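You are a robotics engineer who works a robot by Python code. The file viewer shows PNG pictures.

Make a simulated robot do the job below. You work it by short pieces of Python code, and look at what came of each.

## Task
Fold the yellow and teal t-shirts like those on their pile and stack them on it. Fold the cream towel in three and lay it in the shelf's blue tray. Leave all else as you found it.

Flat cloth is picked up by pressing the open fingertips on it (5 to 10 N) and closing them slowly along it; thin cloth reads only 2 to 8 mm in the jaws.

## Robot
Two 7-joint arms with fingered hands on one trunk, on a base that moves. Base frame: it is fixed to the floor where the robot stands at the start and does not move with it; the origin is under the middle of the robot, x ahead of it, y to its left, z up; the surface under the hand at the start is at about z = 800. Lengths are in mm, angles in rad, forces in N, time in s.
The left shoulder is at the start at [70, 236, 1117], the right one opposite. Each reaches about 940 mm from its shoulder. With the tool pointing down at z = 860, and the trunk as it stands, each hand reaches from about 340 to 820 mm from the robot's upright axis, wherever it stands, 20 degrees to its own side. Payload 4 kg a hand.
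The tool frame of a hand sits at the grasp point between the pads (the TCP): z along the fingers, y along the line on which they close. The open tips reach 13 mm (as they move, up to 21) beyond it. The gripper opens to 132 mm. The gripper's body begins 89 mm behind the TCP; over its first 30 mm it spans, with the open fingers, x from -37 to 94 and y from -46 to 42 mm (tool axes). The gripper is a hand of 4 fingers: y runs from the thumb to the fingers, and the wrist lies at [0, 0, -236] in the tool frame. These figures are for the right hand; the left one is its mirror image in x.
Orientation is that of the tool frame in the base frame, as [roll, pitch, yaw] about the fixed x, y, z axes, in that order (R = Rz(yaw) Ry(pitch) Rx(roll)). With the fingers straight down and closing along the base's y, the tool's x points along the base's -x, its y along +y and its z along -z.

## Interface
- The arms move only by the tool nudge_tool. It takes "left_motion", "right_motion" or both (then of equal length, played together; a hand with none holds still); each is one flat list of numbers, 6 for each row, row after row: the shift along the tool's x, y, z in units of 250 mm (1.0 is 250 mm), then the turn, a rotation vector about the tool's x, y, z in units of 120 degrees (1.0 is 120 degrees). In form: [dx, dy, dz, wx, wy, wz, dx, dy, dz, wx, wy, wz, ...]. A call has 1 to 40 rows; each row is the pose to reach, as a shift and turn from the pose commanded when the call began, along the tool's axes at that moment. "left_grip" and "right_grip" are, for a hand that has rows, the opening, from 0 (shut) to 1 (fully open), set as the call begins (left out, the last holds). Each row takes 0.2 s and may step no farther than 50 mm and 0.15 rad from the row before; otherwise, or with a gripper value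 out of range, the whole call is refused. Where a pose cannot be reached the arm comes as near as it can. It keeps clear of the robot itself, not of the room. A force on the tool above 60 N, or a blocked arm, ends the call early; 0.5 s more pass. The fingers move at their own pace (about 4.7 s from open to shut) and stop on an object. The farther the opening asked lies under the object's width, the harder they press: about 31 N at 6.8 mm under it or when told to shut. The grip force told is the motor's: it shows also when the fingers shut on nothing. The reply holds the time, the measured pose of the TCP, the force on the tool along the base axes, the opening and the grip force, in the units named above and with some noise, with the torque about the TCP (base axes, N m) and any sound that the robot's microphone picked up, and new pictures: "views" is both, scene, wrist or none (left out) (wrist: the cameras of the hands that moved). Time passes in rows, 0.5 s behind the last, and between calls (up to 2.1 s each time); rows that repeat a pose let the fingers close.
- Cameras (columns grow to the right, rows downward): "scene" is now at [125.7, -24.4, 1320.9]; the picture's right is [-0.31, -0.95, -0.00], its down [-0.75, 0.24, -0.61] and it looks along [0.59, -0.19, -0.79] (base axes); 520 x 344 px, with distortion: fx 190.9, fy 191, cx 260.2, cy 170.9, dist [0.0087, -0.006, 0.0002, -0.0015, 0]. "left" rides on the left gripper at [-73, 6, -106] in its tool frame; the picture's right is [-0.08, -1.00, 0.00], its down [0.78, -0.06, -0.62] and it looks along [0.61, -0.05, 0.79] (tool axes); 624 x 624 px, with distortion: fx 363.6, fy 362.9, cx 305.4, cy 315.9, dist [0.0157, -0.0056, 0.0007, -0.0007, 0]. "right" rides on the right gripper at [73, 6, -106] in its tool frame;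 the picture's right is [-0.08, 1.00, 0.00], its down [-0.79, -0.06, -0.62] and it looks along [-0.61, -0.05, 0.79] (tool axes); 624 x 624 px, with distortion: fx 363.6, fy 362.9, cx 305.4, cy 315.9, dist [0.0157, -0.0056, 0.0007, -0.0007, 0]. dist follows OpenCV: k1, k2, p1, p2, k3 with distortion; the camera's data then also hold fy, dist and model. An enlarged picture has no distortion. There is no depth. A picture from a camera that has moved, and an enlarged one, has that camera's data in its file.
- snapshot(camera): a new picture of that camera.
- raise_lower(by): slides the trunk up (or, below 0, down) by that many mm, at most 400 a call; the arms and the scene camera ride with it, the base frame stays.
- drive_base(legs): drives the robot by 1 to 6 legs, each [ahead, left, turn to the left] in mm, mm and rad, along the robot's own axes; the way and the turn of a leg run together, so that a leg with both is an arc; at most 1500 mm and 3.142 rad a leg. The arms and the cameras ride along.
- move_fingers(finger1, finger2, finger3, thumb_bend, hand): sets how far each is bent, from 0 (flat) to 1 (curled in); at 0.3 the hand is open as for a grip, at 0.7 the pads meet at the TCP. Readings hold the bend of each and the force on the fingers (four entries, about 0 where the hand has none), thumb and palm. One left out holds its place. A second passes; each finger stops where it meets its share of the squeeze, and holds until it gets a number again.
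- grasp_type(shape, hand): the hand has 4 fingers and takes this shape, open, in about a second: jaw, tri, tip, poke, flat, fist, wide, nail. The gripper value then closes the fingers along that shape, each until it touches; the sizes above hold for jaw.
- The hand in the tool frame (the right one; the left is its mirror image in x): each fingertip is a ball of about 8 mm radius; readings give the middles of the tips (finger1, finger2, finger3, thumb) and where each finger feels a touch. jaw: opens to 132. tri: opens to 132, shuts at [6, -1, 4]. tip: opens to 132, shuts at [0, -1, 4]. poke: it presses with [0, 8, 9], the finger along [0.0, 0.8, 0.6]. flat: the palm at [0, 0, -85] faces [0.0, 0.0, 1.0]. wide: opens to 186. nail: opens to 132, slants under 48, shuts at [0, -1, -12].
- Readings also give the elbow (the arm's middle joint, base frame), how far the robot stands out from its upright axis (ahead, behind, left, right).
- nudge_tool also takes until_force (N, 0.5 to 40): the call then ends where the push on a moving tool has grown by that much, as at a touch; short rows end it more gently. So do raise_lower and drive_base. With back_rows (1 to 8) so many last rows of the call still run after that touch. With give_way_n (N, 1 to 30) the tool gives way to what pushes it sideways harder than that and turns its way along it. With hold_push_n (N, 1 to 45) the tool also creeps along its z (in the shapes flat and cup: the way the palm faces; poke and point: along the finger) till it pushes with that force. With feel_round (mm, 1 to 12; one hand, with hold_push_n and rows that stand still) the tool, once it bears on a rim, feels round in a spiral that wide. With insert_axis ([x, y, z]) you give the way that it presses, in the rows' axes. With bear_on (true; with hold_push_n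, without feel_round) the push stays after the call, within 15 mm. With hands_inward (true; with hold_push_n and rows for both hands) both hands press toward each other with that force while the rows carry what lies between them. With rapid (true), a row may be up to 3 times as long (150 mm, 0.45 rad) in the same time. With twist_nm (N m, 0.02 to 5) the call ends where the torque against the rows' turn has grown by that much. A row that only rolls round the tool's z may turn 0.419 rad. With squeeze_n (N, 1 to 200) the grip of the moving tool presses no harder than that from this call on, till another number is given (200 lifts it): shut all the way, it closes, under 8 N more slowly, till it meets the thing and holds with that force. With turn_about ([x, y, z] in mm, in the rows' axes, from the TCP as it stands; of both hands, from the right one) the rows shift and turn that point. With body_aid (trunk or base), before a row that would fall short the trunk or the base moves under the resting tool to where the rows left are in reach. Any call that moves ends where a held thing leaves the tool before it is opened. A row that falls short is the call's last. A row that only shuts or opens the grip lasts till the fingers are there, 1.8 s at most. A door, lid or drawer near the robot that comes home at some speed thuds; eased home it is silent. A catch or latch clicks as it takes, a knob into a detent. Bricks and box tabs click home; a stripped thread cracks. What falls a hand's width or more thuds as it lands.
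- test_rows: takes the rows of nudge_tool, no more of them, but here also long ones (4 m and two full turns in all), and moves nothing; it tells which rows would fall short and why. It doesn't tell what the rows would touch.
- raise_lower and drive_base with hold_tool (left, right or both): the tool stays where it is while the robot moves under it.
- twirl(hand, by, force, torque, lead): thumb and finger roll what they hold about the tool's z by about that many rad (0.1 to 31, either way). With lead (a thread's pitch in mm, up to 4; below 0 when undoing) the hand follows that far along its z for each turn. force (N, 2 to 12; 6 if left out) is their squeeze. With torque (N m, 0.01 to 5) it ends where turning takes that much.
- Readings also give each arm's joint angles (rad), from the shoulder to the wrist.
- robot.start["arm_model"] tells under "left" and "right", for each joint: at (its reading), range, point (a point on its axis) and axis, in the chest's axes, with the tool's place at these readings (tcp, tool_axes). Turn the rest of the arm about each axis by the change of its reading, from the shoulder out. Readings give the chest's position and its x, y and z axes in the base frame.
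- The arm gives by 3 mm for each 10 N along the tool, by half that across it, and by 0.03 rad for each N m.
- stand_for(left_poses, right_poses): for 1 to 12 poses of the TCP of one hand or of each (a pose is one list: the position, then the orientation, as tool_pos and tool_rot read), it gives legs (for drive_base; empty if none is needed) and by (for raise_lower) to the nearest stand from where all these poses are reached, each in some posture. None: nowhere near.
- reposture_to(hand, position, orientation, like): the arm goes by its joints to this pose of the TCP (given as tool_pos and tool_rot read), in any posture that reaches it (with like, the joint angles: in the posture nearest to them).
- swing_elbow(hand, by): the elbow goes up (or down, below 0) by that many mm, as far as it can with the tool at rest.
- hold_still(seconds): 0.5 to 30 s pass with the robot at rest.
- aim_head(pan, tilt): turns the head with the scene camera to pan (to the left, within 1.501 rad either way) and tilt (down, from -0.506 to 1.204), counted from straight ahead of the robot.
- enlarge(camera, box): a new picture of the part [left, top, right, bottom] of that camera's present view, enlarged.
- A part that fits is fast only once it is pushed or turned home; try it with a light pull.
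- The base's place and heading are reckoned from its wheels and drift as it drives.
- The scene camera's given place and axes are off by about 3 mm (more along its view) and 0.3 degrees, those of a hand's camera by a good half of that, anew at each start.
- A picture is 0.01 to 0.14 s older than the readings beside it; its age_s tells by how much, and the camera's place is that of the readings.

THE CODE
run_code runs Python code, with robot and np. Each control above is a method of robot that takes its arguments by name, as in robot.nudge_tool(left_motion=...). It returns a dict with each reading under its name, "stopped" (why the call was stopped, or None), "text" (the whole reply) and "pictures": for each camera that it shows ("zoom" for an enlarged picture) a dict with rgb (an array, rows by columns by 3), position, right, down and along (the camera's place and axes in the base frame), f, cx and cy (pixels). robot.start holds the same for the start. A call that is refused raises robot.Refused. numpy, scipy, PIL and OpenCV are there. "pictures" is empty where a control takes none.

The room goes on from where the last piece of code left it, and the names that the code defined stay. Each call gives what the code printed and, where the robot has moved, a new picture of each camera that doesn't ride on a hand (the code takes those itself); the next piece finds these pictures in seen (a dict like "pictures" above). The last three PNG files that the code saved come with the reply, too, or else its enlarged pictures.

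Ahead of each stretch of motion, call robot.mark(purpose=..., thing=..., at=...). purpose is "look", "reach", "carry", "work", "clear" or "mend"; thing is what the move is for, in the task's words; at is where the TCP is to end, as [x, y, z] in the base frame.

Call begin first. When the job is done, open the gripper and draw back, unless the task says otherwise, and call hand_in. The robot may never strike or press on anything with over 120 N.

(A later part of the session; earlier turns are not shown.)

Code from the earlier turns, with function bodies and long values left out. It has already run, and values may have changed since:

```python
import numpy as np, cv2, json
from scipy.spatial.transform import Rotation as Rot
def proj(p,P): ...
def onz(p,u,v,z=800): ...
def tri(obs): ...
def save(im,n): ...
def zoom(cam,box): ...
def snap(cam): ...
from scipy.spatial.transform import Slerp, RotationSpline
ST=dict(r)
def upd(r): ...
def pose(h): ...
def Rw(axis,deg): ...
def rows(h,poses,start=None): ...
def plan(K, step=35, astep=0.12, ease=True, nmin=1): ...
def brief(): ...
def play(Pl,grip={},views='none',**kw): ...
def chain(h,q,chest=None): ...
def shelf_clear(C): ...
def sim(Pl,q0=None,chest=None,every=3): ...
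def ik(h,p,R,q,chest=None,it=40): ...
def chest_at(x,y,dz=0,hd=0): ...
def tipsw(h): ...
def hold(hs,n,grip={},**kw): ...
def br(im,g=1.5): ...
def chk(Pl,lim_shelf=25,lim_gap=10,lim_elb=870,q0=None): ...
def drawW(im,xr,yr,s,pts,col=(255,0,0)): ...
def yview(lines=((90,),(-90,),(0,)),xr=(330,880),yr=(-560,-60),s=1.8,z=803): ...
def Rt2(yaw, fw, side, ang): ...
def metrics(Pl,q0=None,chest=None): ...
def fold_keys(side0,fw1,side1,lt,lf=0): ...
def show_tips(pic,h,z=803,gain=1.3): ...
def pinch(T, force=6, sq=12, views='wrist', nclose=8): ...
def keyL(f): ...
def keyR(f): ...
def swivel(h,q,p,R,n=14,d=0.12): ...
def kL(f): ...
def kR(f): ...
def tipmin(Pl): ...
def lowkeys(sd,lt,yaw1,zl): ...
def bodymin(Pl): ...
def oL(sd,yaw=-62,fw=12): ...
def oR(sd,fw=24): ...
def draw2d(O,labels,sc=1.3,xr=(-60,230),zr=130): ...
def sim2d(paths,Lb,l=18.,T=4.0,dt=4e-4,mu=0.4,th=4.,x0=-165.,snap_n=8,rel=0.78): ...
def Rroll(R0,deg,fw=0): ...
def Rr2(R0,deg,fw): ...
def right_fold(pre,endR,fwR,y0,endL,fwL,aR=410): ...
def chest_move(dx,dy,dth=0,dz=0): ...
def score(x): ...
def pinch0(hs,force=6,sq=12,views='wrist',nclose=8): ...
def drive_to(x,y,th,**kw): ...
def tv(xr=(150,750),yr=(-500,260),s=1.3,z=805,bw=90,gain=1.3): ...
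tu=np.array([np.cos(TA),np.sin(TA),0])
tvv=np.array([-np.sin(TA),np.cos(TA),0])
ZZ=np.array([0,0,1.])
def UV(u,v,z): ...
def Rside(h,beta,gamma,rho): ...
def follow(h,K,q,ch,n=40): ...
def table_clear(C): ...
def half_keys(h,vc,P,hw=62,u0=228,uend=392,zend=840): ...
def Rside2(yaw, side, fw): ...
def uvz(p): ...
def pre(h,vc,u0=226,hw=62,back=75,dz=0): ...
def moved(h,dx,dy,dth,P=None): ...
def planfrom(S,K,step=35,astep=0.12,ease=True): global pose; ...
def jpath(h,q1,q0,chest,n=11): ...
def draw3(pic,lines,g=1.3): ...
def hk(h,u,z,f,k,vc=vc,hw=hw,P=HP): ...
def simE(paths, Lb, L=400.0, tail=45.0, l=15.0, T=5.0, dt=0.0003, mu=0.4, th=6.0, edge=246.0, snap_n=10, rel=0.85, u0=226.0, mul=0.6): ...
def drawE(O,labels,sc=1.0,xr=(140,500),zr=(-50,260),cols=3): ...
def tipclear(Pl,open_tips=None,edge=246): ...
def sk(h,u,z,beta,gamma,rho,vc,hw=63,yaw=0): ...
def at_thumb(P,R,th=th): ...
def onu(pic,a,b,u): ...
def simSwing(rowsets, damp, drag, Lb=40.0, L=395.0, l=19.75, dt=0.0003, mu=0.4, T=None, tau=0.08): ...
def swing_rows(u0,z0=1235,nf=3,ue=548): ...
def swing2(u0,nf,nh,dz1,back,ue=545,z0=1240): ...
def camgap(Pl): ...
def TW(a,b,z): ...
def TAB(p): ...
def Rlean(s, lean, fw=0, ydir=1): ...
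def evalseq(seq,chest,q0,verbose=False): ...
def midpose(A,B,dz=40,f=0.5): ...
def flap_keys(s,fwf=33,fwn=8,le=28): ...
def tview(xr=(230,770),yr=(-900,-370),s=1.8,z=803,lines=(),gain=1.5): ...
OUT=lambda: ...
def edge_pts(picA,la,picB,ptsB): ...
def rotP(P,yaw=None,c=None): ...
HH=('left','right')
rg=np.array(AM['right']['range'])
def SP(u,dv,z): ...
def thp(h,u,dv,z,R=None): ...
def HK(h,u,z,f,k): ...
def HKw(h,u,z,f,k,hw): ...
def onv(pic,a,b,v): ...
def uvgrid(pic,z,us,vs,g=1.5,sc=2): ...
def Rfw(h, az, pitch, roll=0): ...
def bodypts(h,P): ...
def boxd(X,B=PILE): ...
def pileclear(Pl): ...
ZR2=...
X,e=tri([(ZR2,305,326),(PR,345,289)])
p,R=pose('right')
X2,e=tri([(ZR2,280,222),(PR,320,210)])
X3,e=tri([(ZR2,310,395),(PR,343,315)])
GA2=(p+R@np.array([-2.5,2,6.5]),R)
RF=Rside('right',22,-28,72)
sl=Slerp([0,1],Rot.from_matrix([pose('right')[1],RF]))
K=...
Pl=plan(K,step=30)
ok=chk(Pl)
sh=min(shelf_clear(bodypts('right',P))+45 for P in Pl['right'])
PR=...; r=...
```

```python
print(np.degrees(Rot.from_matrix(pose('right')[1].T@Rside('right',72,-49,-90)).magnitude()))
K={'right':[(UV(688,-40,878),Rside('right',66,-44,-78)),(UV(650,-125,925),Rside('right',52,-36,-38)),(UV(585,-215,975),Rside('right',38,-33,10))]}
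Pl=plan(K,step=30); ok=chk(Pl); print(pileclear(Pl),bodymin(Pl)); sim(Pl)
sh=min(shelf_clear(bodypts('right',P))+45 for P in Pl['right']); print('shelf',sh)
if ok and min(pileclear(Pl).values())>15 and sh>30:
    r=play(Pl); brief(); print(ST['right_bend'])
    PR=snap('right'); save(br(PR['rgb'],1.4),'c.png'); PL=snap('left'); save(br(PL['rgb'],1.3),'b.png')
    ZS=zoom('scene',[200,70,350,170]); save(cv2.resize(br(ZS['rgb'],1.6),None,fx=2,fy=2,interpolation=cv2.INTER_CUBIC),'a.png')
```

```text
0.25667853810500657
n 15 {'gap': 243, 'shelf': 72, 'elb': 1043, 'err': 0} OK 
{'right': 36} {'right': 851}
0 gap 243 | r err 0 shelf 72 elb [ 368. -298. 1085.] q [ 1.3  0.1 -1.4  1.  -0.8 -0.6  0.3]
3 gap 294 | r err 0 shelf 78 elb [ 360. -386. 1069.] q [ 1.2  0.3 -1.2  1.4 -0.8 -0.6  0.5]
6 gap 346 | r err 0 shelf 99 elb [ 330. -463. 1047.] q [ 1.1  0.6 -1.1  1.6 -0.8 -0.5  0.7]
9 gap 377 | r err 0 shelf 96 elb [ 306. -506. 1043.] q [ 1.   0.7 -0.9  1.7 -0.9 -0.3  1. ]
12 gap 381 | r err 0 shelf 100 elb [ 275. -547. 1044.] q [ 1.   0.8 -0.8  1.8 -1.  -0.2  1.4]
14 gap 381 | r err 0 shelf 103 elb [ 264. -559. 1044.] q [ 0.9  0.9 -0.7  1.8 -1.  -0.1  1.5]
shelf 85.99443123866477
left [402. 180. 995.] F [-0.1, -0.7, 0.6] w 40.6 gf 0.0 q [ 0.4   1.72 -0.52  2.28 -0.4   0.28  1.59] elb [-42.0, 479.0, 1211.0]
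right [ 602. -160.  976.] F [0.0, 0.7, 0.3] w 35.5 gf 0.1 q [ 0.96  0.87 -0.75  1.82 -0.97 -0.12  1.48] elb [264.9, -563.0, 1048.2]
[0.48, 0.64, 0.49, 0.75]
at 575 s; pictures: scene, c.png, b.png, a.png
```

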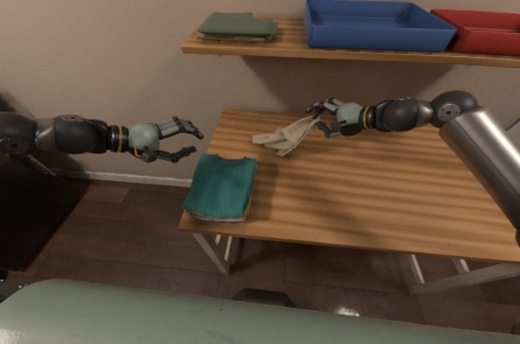

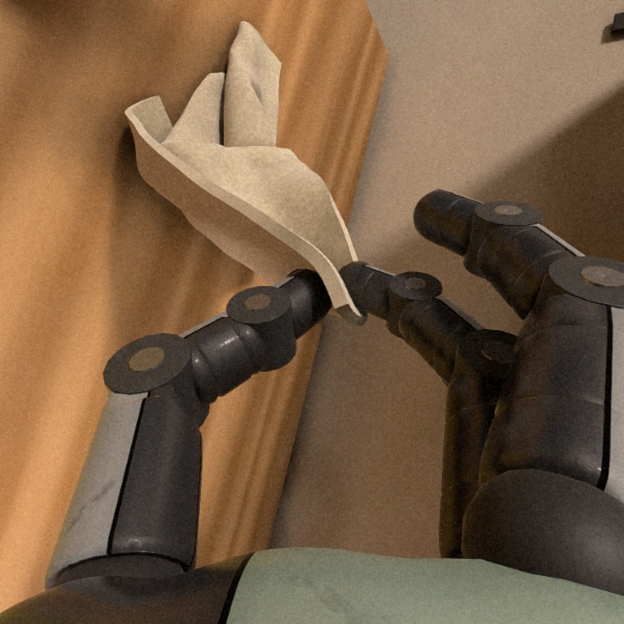

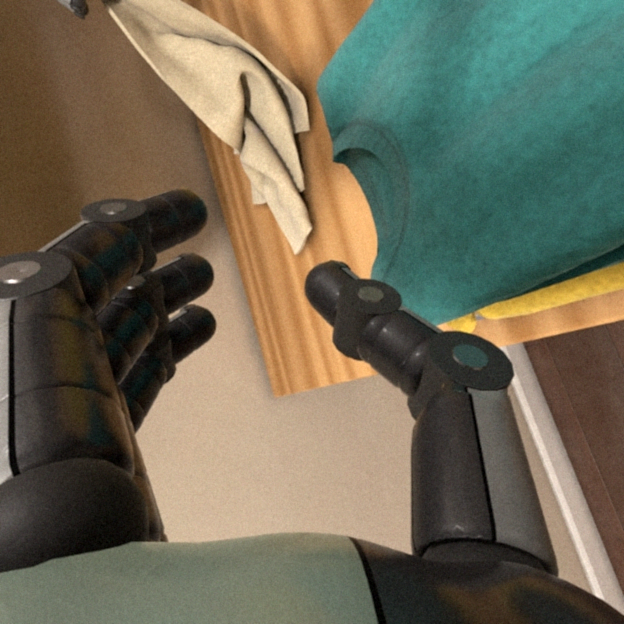

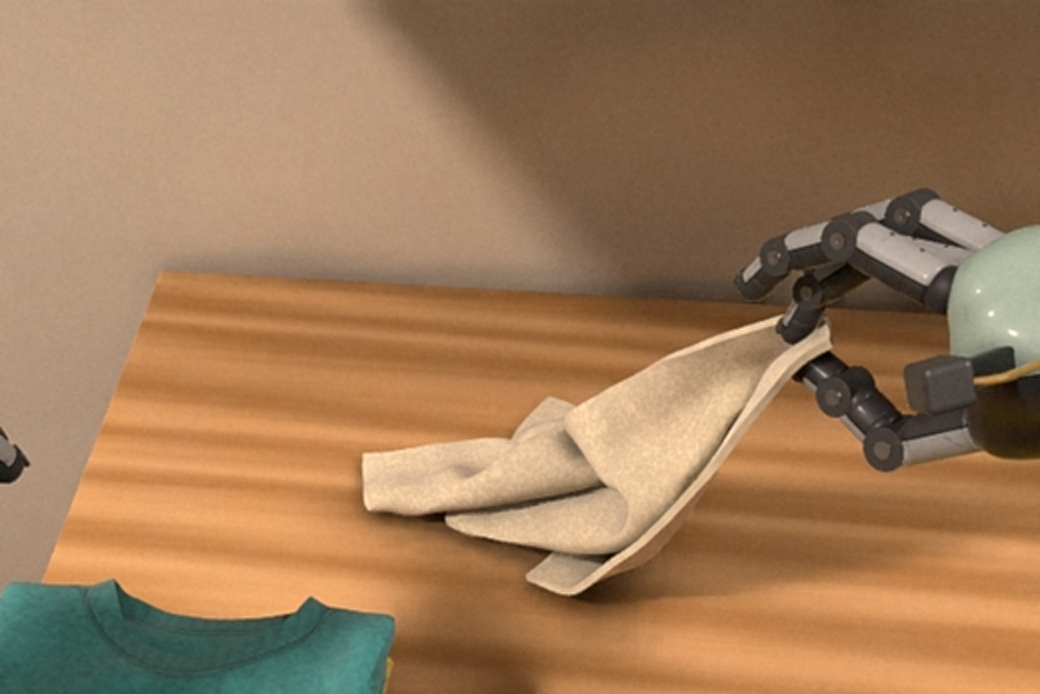

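```python
bx,by,bh=ST['robot x, y, heading']
B=UV(-280,-430,0); d=(B[0]-bx,B[1]-by)
sweep={h:[(pose(h)[0]+np.r_[d,0]*f,pose(h)[1]) for f in np.linspace(0,1,12)] for h in HH}; print(pileclear(sweep))
if min(pileclear(sweep).values())>30:
    robot.mark(purpose='carry',thing='cream towel',at=[float(x) for x in UV(380,-500,1150)])
    r=drive_to(B[0],B[1],bh); brief(); print([uvz(pose(h)[0]) for h in HH])
    PR=snap('right'); save(br(PR['rgb'],1.4),'c.png'); PL=snap('left'); save(br(PL['rgb'],1.3),'b.png')
    ZS=zoom('scene',[220,90,370,190]); save(cv2.resize(br(ZS['rgb'],1.6),None,fx=2,fy=2,interpolation=cv2.INTER_CUBIC),'a.png')
```

```text
{'left': 76, 'right': 207}
drive [-213.73 -328.45    0.  ] None [-241.0, -465.7, 0.105] []
left [ 221. -174.  995.] F [-0.2, -0.7, 0.6] w 40.6 gf 0.1 q [ 0.4   1.72 -0.52  2.28 -0.4   0.28  1.59] elb [-224.3, 123.2, 1211.0]
right [ 424. -514.  976.] F [-0.2, 0.5, 0.3] w 35.5 gf 0.1 q [ 0.96  0.87 -0.75  1.82 -0.97 -0.12  1.48] elb [87.8, -918.0, 1048.8]
[array([ 204.6, -193.6,  994.9]), array([ 375.4, -550.4,  975.9])]
at 578 s; pictures: scene, c.png, b.png, a.png
```

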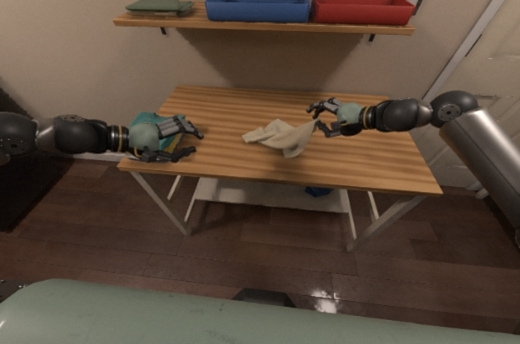

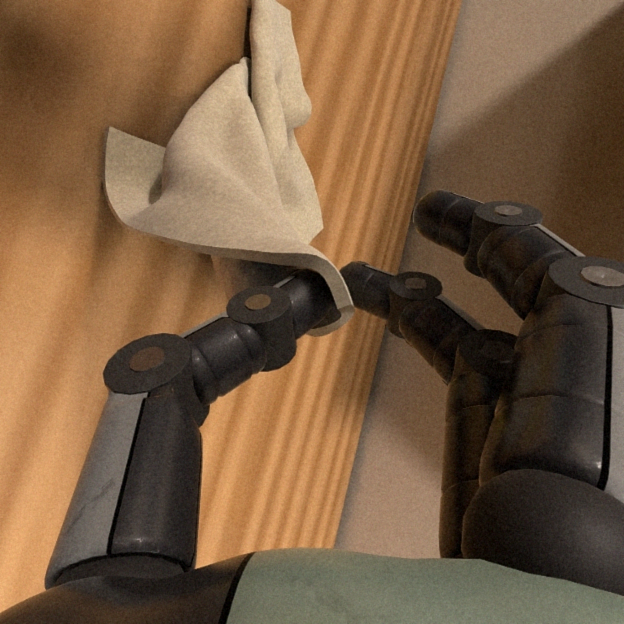

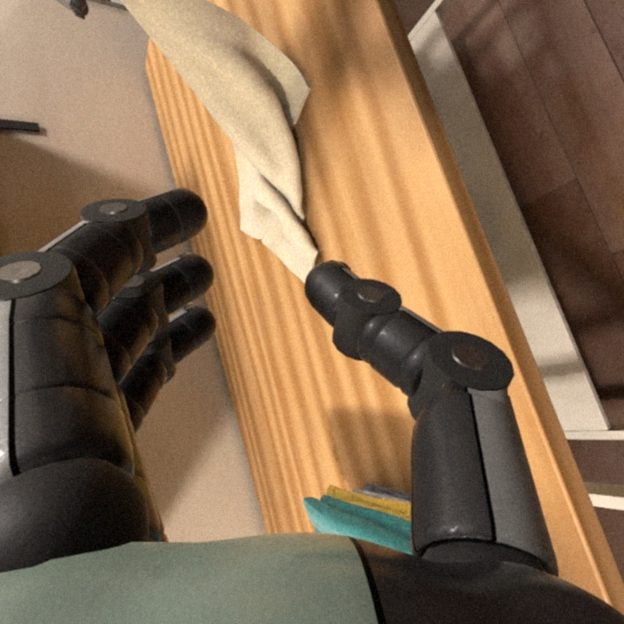

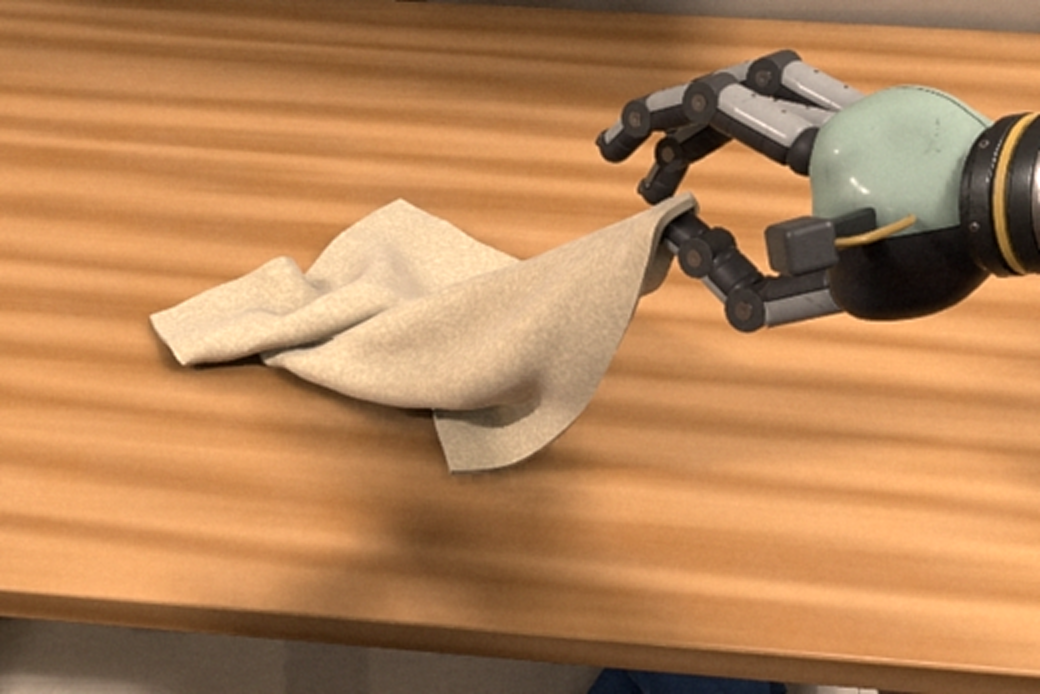

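```python
save(br(zoom('right',[230,190,430,390])['rgb'],1.6),'b.png')
S0=snap('scene'); c=proj(S0,pose('right')[0]); ZG=zoom('scene',[c[0]-30,c[1]-22,c[0]+30,c[1]+18]); save(cv2.resize(br(ZG['rgb'],1.6),None,fx=1.6,fy=1.6,interpolation=cv2.INTER_CUBIC),'a.png')
c=proj(PL,pose('right')[0]); print(c); save(br(zoom('left',[40,0,200,160])['rgb'],1.4),'c.png')
print(ST['right_bend'],ST['right_fingertips'],ST['right_finger forces'])
print('B',uvz(tri([(ZS,225,236),(PR,109,126)])[0]),'D?',uvz(onz(ZS,200,100,803)),'C',uvz(onz(ZS,75,158,803)),uvz(onz(ZS,92,182,803)))
```

```text
[117.53454025 -28.37725358]
[0.48, 0.64, 0.49, 0.75] [[23.0, 44.0, 5.2], [-0.3, 18.6, 4.4], [-23.3, 43.9, 6.0], [0.2, -0.1, -1.9]] [0.0, 0.1, 0.0, 0.0, 0.0, 0.0]
B [ 367.6 -468.4  804.8] D? [ 620.7 -424.8  803. ] C [ 481.1 -272.7  803. ] [ 439.7 -301.5  803. ]
at 578 s; pictures: b.png, a.png, c.png
```

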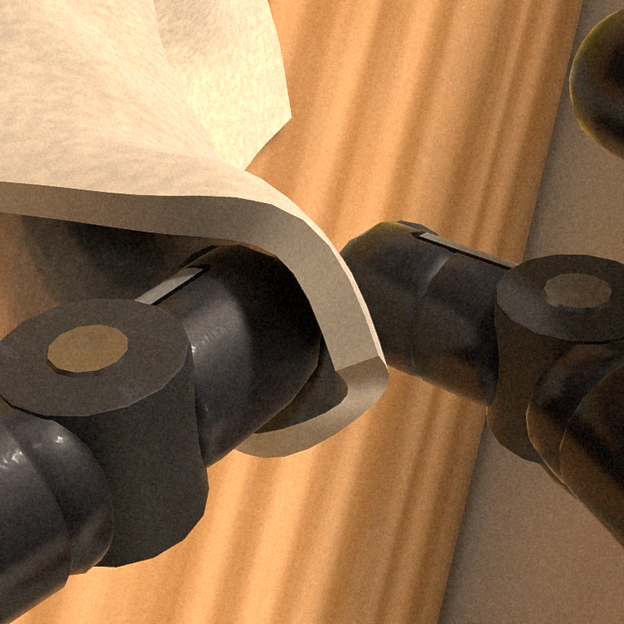

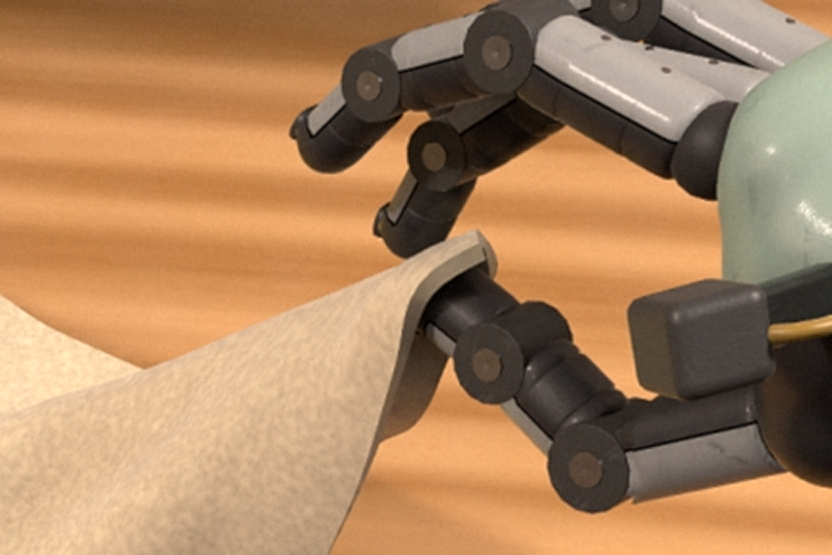

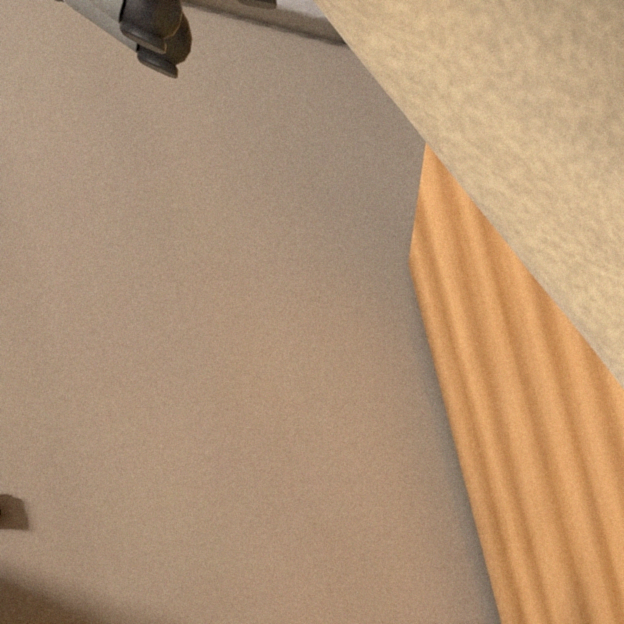

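```python
K={'right':[(UV(378,-535,1050),Rside('right',34,-35,22)),(UV(380,-520,1135),Rside('right',30,-38,35))],
   'left':[(UV(215,-235,985),Rside('left',40,-24,30)),(UV(235,-300,965),Rside('left',48,-14,55))]}
Pl=plan(K,step=25); ok=chk(Pl); print(pileclear(Pl),bodymin(Pl),camgap(Pl)); sim(Pl)
if ok and min(pileclear(Pl).values())>25:
    robot.mark(purpose='reach',thing='cream towel, second corner',at=[float(x) for x in UV(380,-500,930)])
    r=play(Pl); brief(); print(ST['right_bend'])
    PR=snap('right'); save(br(PR['rgb'],1.4),'c.png'); PL=snap('left'); save(br(PL['rgb'],1.3),'b.png')
    ZS=zoom('scene',[215,60,380,170]); save(cv2.resize(br(ZS['rgb'],1.6),None,fx=2,fy=2,interpolation=cv2.INTER_CUBIC),'a.png')
```

```text
n 10 {'gap': 343, 'shelf': 226, 'elb': 1053, 'err': 0} OK 
{'right': 497, 'left': 157} {'right': 961, 'left': 929} 287
0 gap 381 | r err 0 shelf 266 elb [  94. -913. 1053.] q [ 1.   0.9 -0.7  1.8 -1.  -0.1  1.5] | l err 0 shelf 425 elb [-221.  125. 1202.] q [ 0.4  1.7 -0.5  2.3 -0.4  0.3  1.6]
3 gap 378 | r err 0 shelf 241 elb [ 123. -892. 1083.] q [ 1.1  0.8 -0.7  1.7 -1.2 -0.1  1.7] | l err 0 shelf 428 elb [-210.  127. 1171.] q [ 0.4  1.6 -0.6  2.3 -0.3  0.1  1.9]
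6 gap 353 | r err 0 shelf 229 elb [ 148. -868. 1120.] q [ 1.3  0.7 -0.7  1.6 -1.3 -0.   1.9] | l err 0 shelf 431 elb [-192.  123. 1115.] q [ 0.3  1.4 -0.6  2.4 -0.1 -0.1  2.1]
9 gap 343 | r err 0 shelf 226 elb [ 158. -857. 1153.] q [ 1.4  0.7 -0.8  1.6 -1.4  0.   2. ] | l err 0 shelf 432 elb [-178.  110. 1062.] q [ 0.3  1.3 -0.7  2.4 -0.1 -0.3  2.1]
left [ 261. -277.  964.] F [0.0, -0.5, 0.7] w 40.6 gf 0.1 q [ 0.28  1.3  -0.69  2.39 -0.06 -0.26  2.11] elb [-180.1, 111.0, 1067.0]
right [ 425. -483. 1136.] F [0.0, 0.7, 0.1] w 35.5 gf 0.0 q [ 1.53  0.74 -0.96  1.6  -1.26  0.13  2.06] elb [148.0, -876.0, 1176.2]
[0.48, 0.64, 0.49, 0.75]
at 581 s; pictures: scene, c.png, b.png, a.png
```

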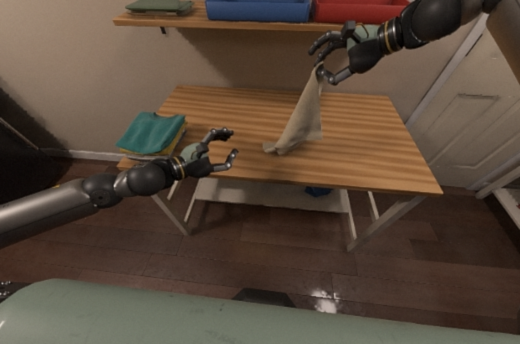

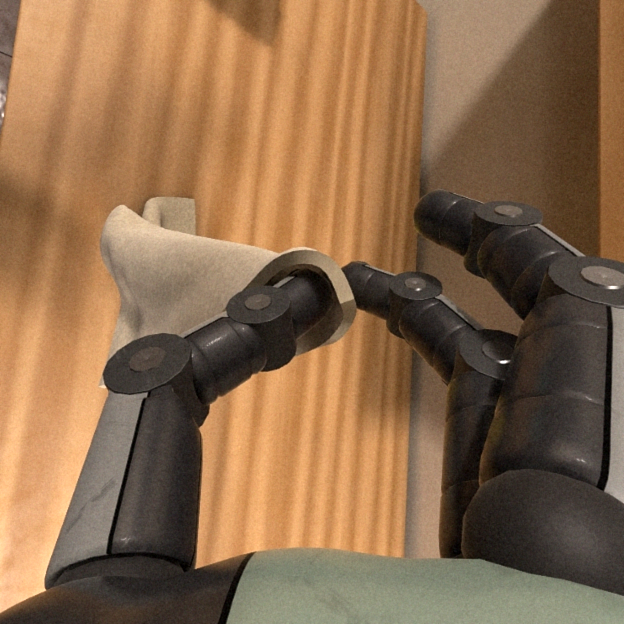

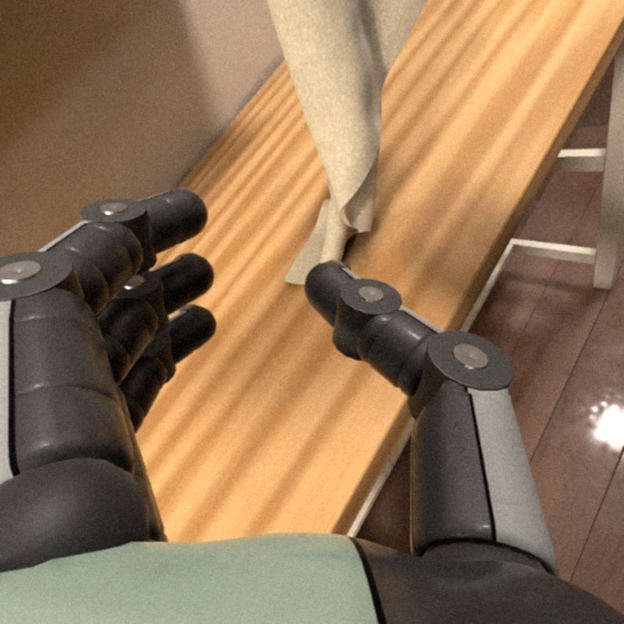

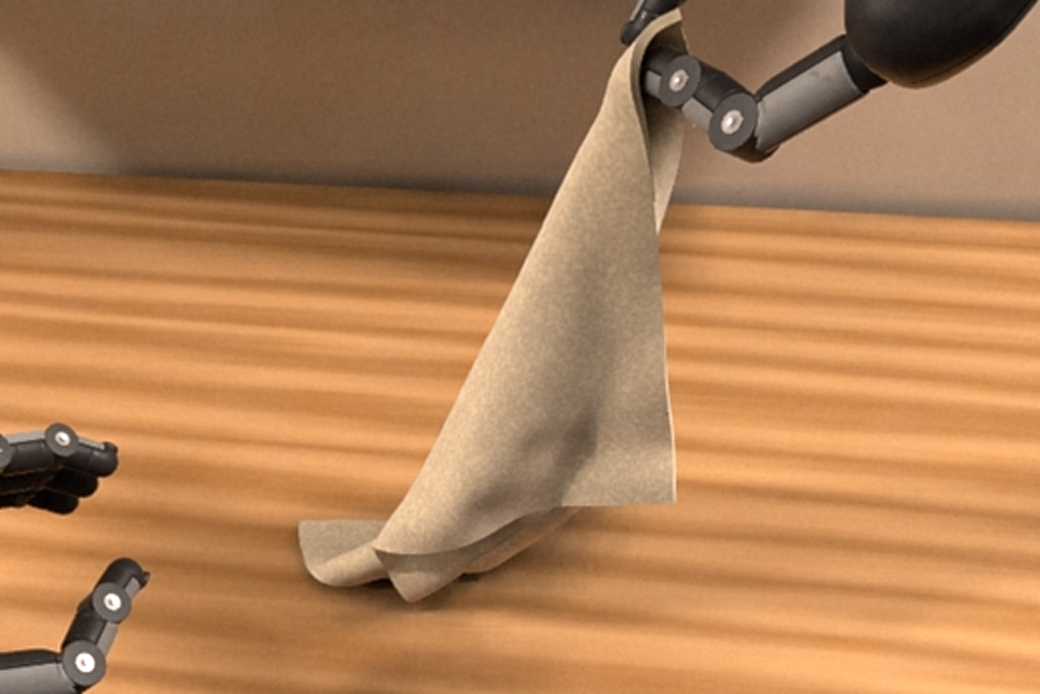

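```python
print('B',uvz(tri([(ZS,337.5,250),(PR,102,386)])[0]),tri([(ZS,337.5,250),(PR,102,386)])[1],'C',uvz(onz(ZS,150,261,803)))
K={'right':[(UV(378,-480,1190),Rside('right',31,-34,52)),(UV(372,-440,1225),Rside('right',32,-30,72))]}
Pl=plan(K,step=18,astep=0.09); ok=chk(Pl); sim(Pl)
if ok:
    r=play(Pl); r=upd(robot.hold_still(seconds=1.0)); brief(); print(ST['right_bend'])
    PR=snap('right'); save(br(PR['rgb'],1.4),'c.png'); PL=snap('left'); save(br(PL['rgb'],1.3),'b.png')
    ZS=zoom('scene',[190,15,400,155]); save(cv2.resize(br(ZS['rgb'],1.6),None,fx=2,fy=2,interpolation=cv2.INTER_CUBIC),'a.png')
```

```text
B [ 355.5 -581.5  926.9] [1.3973635389383938, 1.3973635389386594] C [ 445.  -370.1  803. ]
n 10 {'gap': 331, 'shelf': 227, 'elb': 1178, 'err': 0} OK 
0 gap 344 | r err 0 shelf 227 elb [ 151. -870. 1178.] q [ 1.5  0.7 -1.   1.6 -1.3  0.1  2.1]
3 gap 342 | r err 0 shelf 230 elb [ 161. -851. 1188.] q [ 1.6  0.7 -0.9  1.6 -1.3  0.1  2.4]
6 gap 336 | r err 0 shelf 237 elb [ 170. -833. 1192.] q [ 1.6  0.6 -0.9  1.6 -1.3  0.   2.7]
9 gap 331 | r err 0 shelf 242 elb [ 174. -823. 1192.] q [ 1.6  0.6 -0.8  1.6 -1.3 -0.   2.9]
left [ 261. -277.  964.] F [-0.2, -0.9, 0.7] w 40.6 gf 0.0 q [ 0.28  1.3  -0.69  2.38 -0.06 -0.26  2.11] elb [-179.9, 110.9, 1068.1]
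right [ 411. -404. 1224.] F [0.0, 0.5, 0.0] w 35.5 gf 0.2 q [ 1.6   0.59 -0.88  1.61 -1.24  0.01  2.88] elb [170.9, -830.0, 1198.9]
[0.48, 0.64, 0.49, 0.75]
at 586 s; pictures: scene, c.png, b.png, a.png
```

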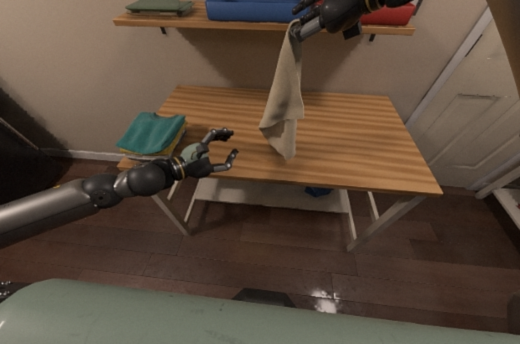

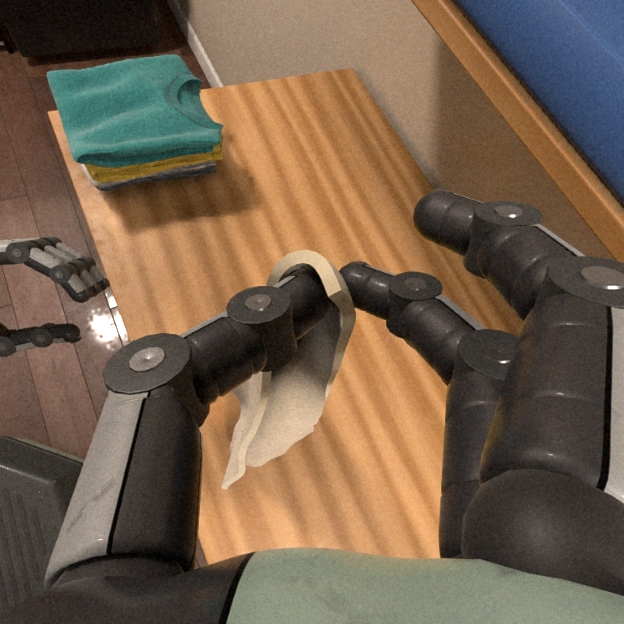

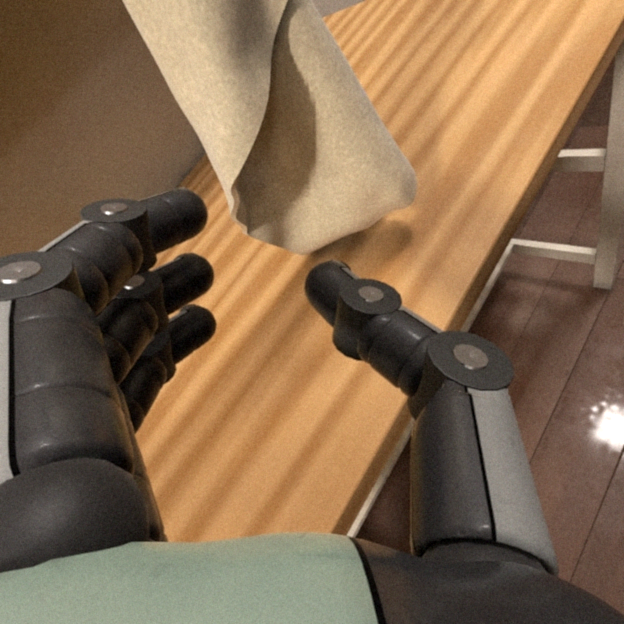

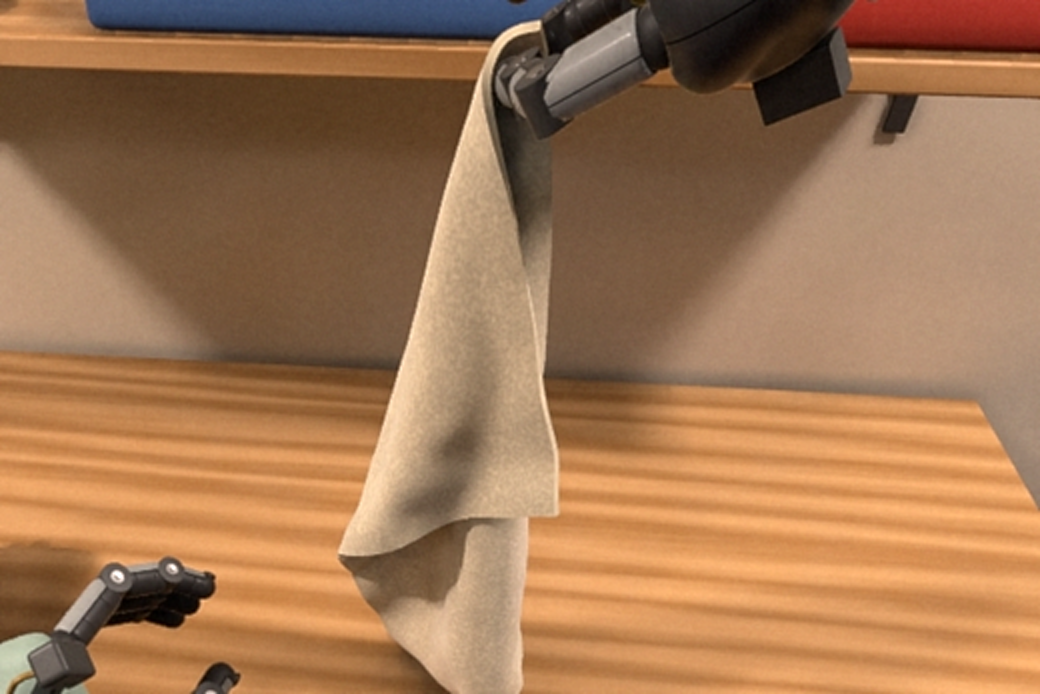

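```python
ZR3=zoom('right',[190,330,370,510]); save(br(ZR3['rgb'],1.4),'c.png')
Z4=zoom('scene',[240,90,345,165]); save(cv2.resize(br(Z4['rgb'],1.6),None,fx=2,fy=2,interpolation=cv2.INTER_CUBIC),'a.png')
XB,e=tri([(ZS,278,258),(PR,225,488)]); print('B',uvz(XB),e)
print('ridge',uvz(tri([(ZS,170,277),(PL,232,193)])[0]),tri([(ZS,170,277),(PL,232,193)])[1])
print('AB edge',[uvz(p) for p in edge_pts(ZS,[(278,250),(276,225)],PR,[(233,478),(241,465),(243,445)])])
print('BC edge',[uvz(p) for p in edge_pts(ZS,[(270,259),(225,260)],PL,[(286,5),(275,40),(268,100)])])
```

```text
B [ 321.6 -499.3 1027.9] [0.6437731376338789, 0.6437731376339565]
ridge [ 385.9 -361.4  936.7] [0.9168610532472267, 0.9168610532471093]
AB edge [array([ 329.3, -495.1, 1044.7]), array([ 336.7, -488.4, 1071.4]), array([ 340.1, -477.4, 1116.5])]
BC edge [array([ 348.8, -446.9, 1000.5]), array([ 364. , -440.5,  988.5]), array([ 423. , -452.5,  946. ])]
at 588 s; pictures: c.png, a.png
```

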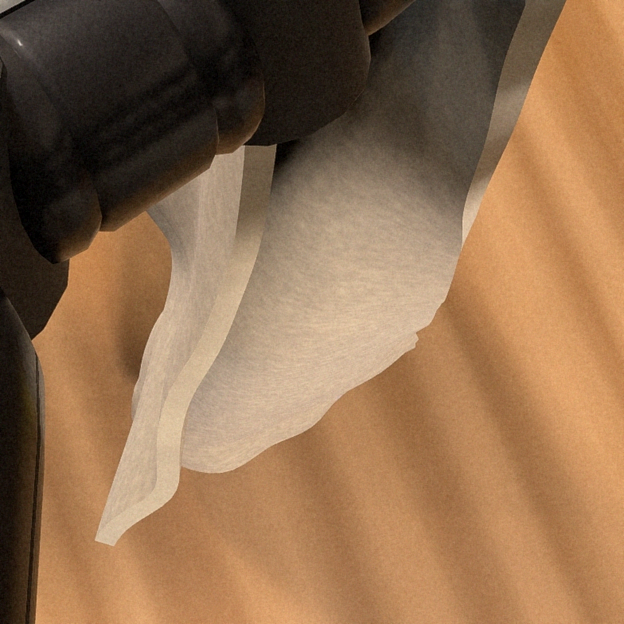

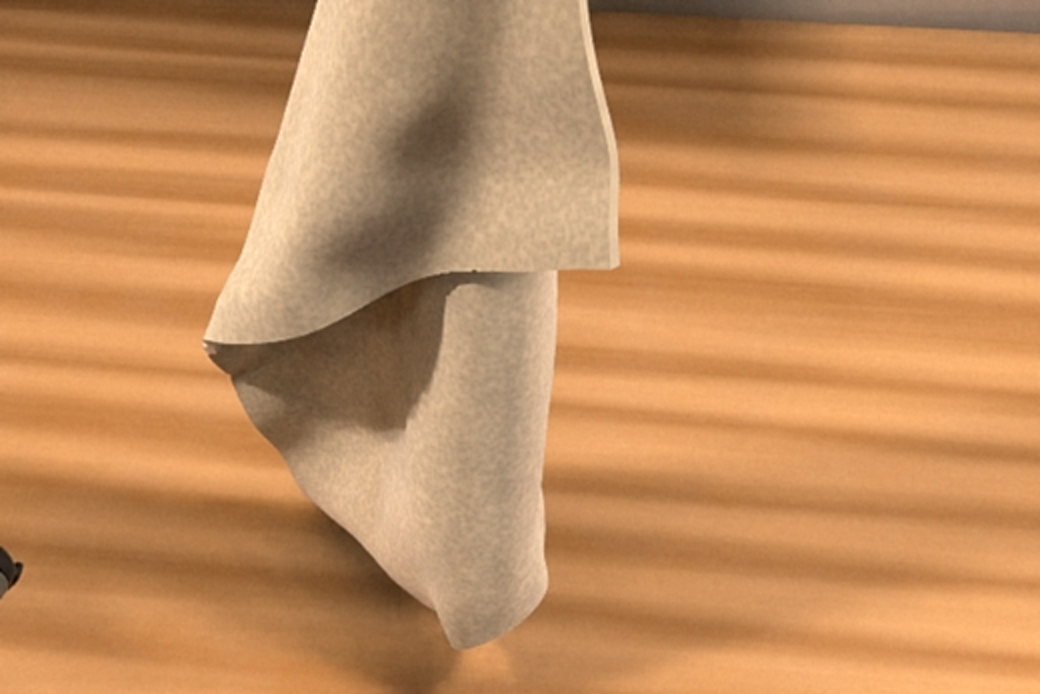

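```python
pA,RA=pose('right')
def marg(q): return np.minimum(q-rg[:,0],rg[:,1]-q).min()
for dy,du,dv,dz in [(-30,0,0,0),(-45,0,0,0),(-60,0,0,0),(-45,40,30,0),(-60,50,40,0),(-60,50,-40,0),(-75,60,0,0)]:
    Q=Rw(ZZ,dy); P=(pA+UV(du,dv,dz),Q@RA)
    Pl=plan({'right':[P]}); m,q=metrics(Pl)
    Bn=P[0]+Q@(XB-pA); az=55+dy
    out=[]
    for daz in (0,-15):
        RLf=Rside('left',90+az+daz,5,90); T=(Bn+RLf[:,2]*20,RLf)
        P2=plan({'left':[(T[0]-RLf[:,2]*70,RLf),T]}); m2,q2=metrics(P2,q); out.append((az+daz,m2['gap'],m2['err'],m2['elb'],np.round(q2['left'],1).tolist()))
    print((dy,du,dv),'R err',m['err'],np.round(q['right'],2),'B',uvz(Bn)); [print('    ',o) for o in out]
```

```text
(-30, 0, 0) R err 84 [ 1.5   0.36 -0.66  1.77 -1.45 -0.68  2.98] B [ 298.7 -465.9 1027.9]
     (25, 137, 37, 820, [0.3, -0.4, -1.0, 1.6, 1.4, -0.0, 1.1])
     (10, 160, 0, 820, [0.2, -0.3, -0.9, 1.8, 1.1, -0.2, 1.0])
(-45, 0, 0) R err 99 [ 0.97 -0.3  -0.2   1.9  -0.43 -1.89  1.74] B [ 294.4 -446.  1027.9]
     (10, -21, 0, 820, [0.1, -0.3, -0.9, 1.9, 1.1, -0.2, 1.0])
     (-5, 39, 0, 820, [0.2, -0.1, -0.9, 2.1, 0.9, -0.4, 1.2])
(-60, 0, 0) R err 106 [ 1.11 -0.1  -0.52  1.83 -0.23 -1.97  2.02] B [ 295.5 -425.6 1027.9]
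     (-5, 102, 0, 820, [0.2, 0.0, -0.9, 2.1, 0.9, -0.5, 1.2])
     (-20, 125, 0, 841, [0.3, 0.3, -0.8, 2.2, 0.5, -0.6, 1.7])
(-45, 40, 30) R err 54 [ 1.05 -0.21 -0.36  1.73 -0.11 -1.76  1.62] B [ 334.4 -416.  1027.9]
     (10, 28, 0, 822, [0.2, -0.2, -0.8, 1.9, 1.0, -0.3, 1.1])
     (-5, 89, 0, 825, [0.3, 0.1, -0.8, 2.0, 0.8, -0.5, 1.3])
(-60, 50, 40) R err 60 [ 1.21 -0.12 -0.6   1.59 -0.15 -1.82  2.04] B [ 345.5 -385.6 1027.9]
     (-5, 136, 0, 830, [0.3, 0.2, -0.8, 2.0, 0.8, -0.5, 1.4])
     (-20, 161, 0, 873, [0.4, 0.5, -0.8, 2.1, 0.4, -0.6, 1.9])
(-60, 50, -40) R err 79 [ 1.1  -0.13 -0.3   1.72 -0.56 -1.87  2.13] B [ 345.5 -465.6 1027.9]
     (-5, 76, 0, 828, [0.3, -0.1, -0.9, 1.9, 0.8, -0.4, 1.3])
     (-20, 116, 0, 842, [0.4, 0.2, -0.8, 2.0, 0.5, -0.6, 1.7])
(-75, 60, 0) R err 63 [ 1.32 -0.05 -0.73  1.49 -0.14 -1.93  2.25] B [ 361.8 -406.2 1027.9]
     (-20, 166, 0, 866, [0.4, 0.4, -0.8, 2.0, 0.4, -0.6, 1.9])
     (-35, 168, 0, 914, [0.5, 0.6, -0.8, 2.0, 0.0, -0.4, 2.3])
at 588 s; pictures: none, as the robot has not moved
```

```python
bis=np.array([-0.4,0,0.92]); bis/=np.linalg.norm(bis)
def twist(R):
    b=R@bis; Q=Rot.align_vectors([[0,0,-1]],[b])[0].as_matrix(); y=Q@R[:,1]; return np.degrees(np.arctan2(y@tvv,y@tu))
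t0=twist(RA); print(t0,twist(Rside('right',30,-38,35)))
qR=np.array(ST['right_joint angles']); res=[]
for u in (370,420,470):
  for v in (-440,-380,-320):
    for z in (1190,1225):
      best=None
      for beta in (0,15,30,45,60,75):
        for gam in (-10,-20,-30):
          for rho in (130,115,100,90,80,70):
            R=Rside('right',beta,gam,rho); tw=twist(R)
            if best is not None and tw>=best[0]: continue
            q,e=ik('right',UV(u,v,z),R,qR,None,40)
            if e<1 and marg(q)>0.06 and np.abs(q-qR).max()<1.3: best=(round(tw),beta,gam,rho,np.round(q,1).tolist())
      print((u,v,z),best)
```

```text
-17.67007888765126 16.019846506033346
(370, -440, 1190) (-60, 60, -10, 90, [0.8, -0.0, -0.1, 2.0, -1.3, -1.1, 2.9])
(370, -440, 1225) (-31, 45, -10, 70, [1.3, 0.7, -0.8, 2.0, -0.8, -0.4, 2.9])
(370, -380, 1190) (-78, 60, -10, 115, [0.7, -0.2, -0.2, 2.0, -0.9, -1.3, 2.8])
(370, -380, 1225) (-60, 60, -10, 90, [0.9, -0.1, -0.2, 1.9, -1.2, -1.2, 2.9])
(370, -320, 1190) (-89, 60, -10, 130, [0.8, -0.1, -0.5, 1.9, -0.4, -1.2, 2.9])
(370, -320, 1225) (-78, 60, -10, 115, [0.9, -0.1, -0.4, 1.9, -0.7, -1.3, 2.9])
(420, -440, 1190) (-89, 60, -10, 130, [0.8, -0.3, 0.1, 1.9, -1.0, -1.2, 2.9])
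(420, -440, 1225) (-78, 60, -10, 115, [0.9, -0.3, 0.1, 1.8, -1.2, -1.2, 2.9])
(420, -380, 1190) (-89, 60, -10, 130, [0.8, -0.2, -0.2, 1.9, -0.6, -1.2, 2.8])
(420, -380, 1225) (-89, 60, -10, 130, [0.9, -0.2, -0.1, 1.8, -0.8, -1.2, 2.9])
(420, -320, 1190) (-89, 60, -10, 130, [0.9, -0.1, -0.5, 1.8, -0.4, -1.1, 2.9])
(420, -320, 1225) (-89, 60, -10, 130, [0.9, -0.2, -0.4, 1.7, -0.5, -1.2, 2.9])
(470, -440, 1190) (-104, 75, -10, 130, [0.9, 0.1, -0.5, 1.8, -0.2, -1.2, 2.9])
(470, -440, 1225) (-93, 75, -10, 115, [1.0, 0.1, -0.5, 1.8, -0.5, -1.2, 2.9])
(470, -380, 1190) (-93, 75, -10, 115, [1.1, 0.2, -0.8, 1.7, -0.2, -1.2, 2.9])
(470, -380, 1225) (-104, 75, -10, 130, [1.1, 0.0, -0.6, 1.7, -0.1, -1.2, 2.9])
(470, -320, 1190) (-93, 75, -10, 115, [1.2, 0.1, -0.9, 1.6, -0.1, -1.2, 2.9])
(470, -320, 1225) (-93, 75, -10, 115, [1.2, 0.0, -0.8, 1.5, -0.2, -1.2, 2.9])
at 588 s; pictures: none, as the robot has not moved
```

```python
for (u,v,z,b,g,rho) in [(410,-380,1205,42,-15,92),(420,-370,1200,40,-14,105),(420,-360,1200,30,-14,115),(430,-360,1200,45,-12,105)]:
    P=(UV(u,v,z),Rside('right',b,g,rho)); Pl=plan({'right':[P]},step=15,astep=0.07); m,q=metrics(Pl); dy=twist(P[1])-t0
    t=robot.test_rows(right_motion=rows('right',Pl['right']))['text']
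    Bn=P[0]+Rw(ZZ,dy)@(XB-pA); az=55+dy-12
    RLf=Rside('left',90+az,5,90); T=(Bn+RLf[:,2]*20,RLf)
    P2=plan({'left':[(T[0]-RLf[:,2]*70,RLf),T]}); m2,q2=metrics(P2,q)
    print((u,v,z,b,g,rho),'dy %.0f'%dy,m,np.round(q['right'],2),'elb',uvz(chain('right',q['right'])[9]),'| short' if 'fall short' in t else '| ok')
    print('     left az %.0f'%az,m2,np.round(q2['left'],2),uvz(chain('left',q2['left'])[9]),'B',uvz(Bn))
```

```text
(410, -380, 1205, 42, -15, 92) dy -26 {'gap': 277, 'shelf': 219, 'elb': 1050, 'err': 0} [ 1.13  0.24 -0.4   1.68 -1.18 -0.59  2.95] elb [ 112.8 -737.4 1050.5] | ok
     left az 17 {'gap': 135, 'shelf': 332, 'elb': 822, 'err': 0} [ 0.24 -0.28 -0.79  1.75  1.12 -0.14  1.07] [-116.2 -318.6  855.1] B [ 338.4 -411.5 1009.1]
(420, -370, 1200, 40, -14, 105) dy -33 {'gap': 274, 'shelf': 207, 'elb': 1024, 'err': 0} [ 1.06  0.05 -0.19  1.6  -1.27 -0.69  2.97] elb [ 108.6 -679.2 1024.3] | ok
     left az 10 {'gap': 145, 'shelf': 330, 'elb': 823, 'err': 0} [ 0.24 -0.11 -0.79  1.86  1.02 -0.29  1.17] [-112.4 -262.3  840.7] B [ 345.  -392.1 1004.1]
(420, -360, 1200, 30, -14, 115) dy -30 {'gap': 281, 'shelf': 194, 'elb': 1039, 'err': 0} [ 1.1  -0.04 -0.03  1.41 -1.41 -0.62  2.98] elb [ 114.3 -651.2 1039.3] | ok
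     left az 13 {'gap': 118, 'shelf': 328, 'elb': 823, 'err': 0} [ 0.25 -0.14 -0.79  1.84  1.05 -0.26  1.15] [-111.6 -271.   842.7] B [ 346.1 -385.6 1004.1]
(430, -360, 1200, 45, -12, 105) dy -38 {'gap': 267, 'shelf': 203, 'elb': 1017, 'err': 0} [ 1.03  0.08 -0.3   1.64 -1.08 -0.75  2.95] elb [ 104.9 -685.9 1017. ] | ok
     left az 5 {'gap': 150, 'shelf': 323, 'elb': 824, 'err': 0} [ 0.27  0.01 -0.78  1.92  0.93 -0.4   1.28] [-104.2 -217.4  838.2] B [ 353.4 -375.6 1004.1]
at 592 s; pictures: scene
```

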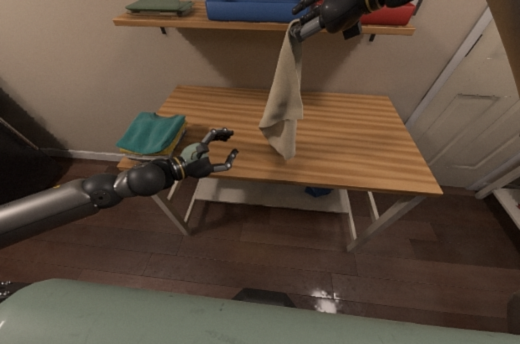

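```python
K={'right':[(UV(430,-362,1214),Rside('right',45,-12,105))],'left':[(UV(250,-360,1000),Rside('left',88,2,90))]}
Pl=plan(K,step=15,astep=0.07); ok=chk(Pl,lim_elb=780); print(camgap(Pl)); sim(Pl,every=5)
if ok:
    r=upd(robot.move_fingers(finger1=.46,finger2=.5,finger3=.46,thumb_bend=.55,hand='left'))
    r=play(Pl); r=upd(robot.hold_still(seconds=0.8)); brief(); print(ST['right_bend'])
    PR=snap('right'); save(br(PR['rgb'],1.4),'c.png'); PL=snap('left'); save(br(PL['rgb'],1.3),'b.png')
    ZS=zoom('scene',[170,15,380,155]); save(cv2.resize(br(ZS['rgb'],1.6),None,fx=2,fy=2,interpolation=cv2.INTER_CUBIC),'a.png')
```

```text
n 17 {'gap': 220, 'shelf': 203, 'elb': 822, 'err': 0} OK 
194
0 gap 327 | r err 0 shelf 240 elb [ 172. -827. 1195.] q [ 1.6  0.6 -0.9  1.6 -1.2  0.   2.9] | l err 0 shelf 433 elb [-178.  110. 1058.] q [ 0.3  1.3 -0.7  2.4 -0.  -0.3  2.1]
5 gap 293 | r err 0 shelf 227 elb [ 189. -769. 1120.] q [ 1.3  0.4 -0.5  1.6 -1.3 -0.3  2.9] | l err 0 shelf 440 elb [-178.   69.  974.] q [ 0.1  1.  -0.8  2.4  0.3 -0.5  1.9]
10 gap 260 | r err 0 shelf 214 elb [ 184. -699. 1059.] q [ 1.2  0.2 -0.3  1.6 -1.3 -0.6  3. ] | l err 0 shelf 442 elb [-184.  -43.  868.] q [ 0.   0.6 -0.8  2.4  0.7 -0.6  1.4]
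15 gap 225 | r err 0 shelf 204 elb [ 170. -662. 1025.] q [ 1.1  0.  -0.2  1.6 -1.2 -0.8  3. ] | l err 0 shelf 438 elb [-185. -174.  822.] q [-0.   0.2 -0.9  2.3  1.  -0.4  1.1]
16 gap 220 | r err 0 shelf 203 elb [ 169. -661. 1024.] q [ 1.1  0.  -0.2  1.6 -1.1 -0.8  2.9] | l err 0 shelf 438 elb [-184. -181.  822.] q [-0.   0.2 -0.9  2.3  1.  -0.4  1.1]
left [ 281. -337. 1000.] F [0.2, -0.8, 0.7] w 69.8 gf 0.0 q [-0.01  0.18 -0.9   2.35  0.98 -0.43  1.13] elb [-187.0, -182.0, 822.0]
right [ 461. -323. 1214.] F [-0.2, 0.7, 0.0] w 35.1 gf 0.0 q [ 1.06  0.05 -0.26  1.63 -1.14 -0.78  2.98] elb [169.9, -665.0, 1024.0]
[0.48, 0.64, 0.49, 0.75]
at 601 s; pictures: scene, c.png, b.png, a.png
```

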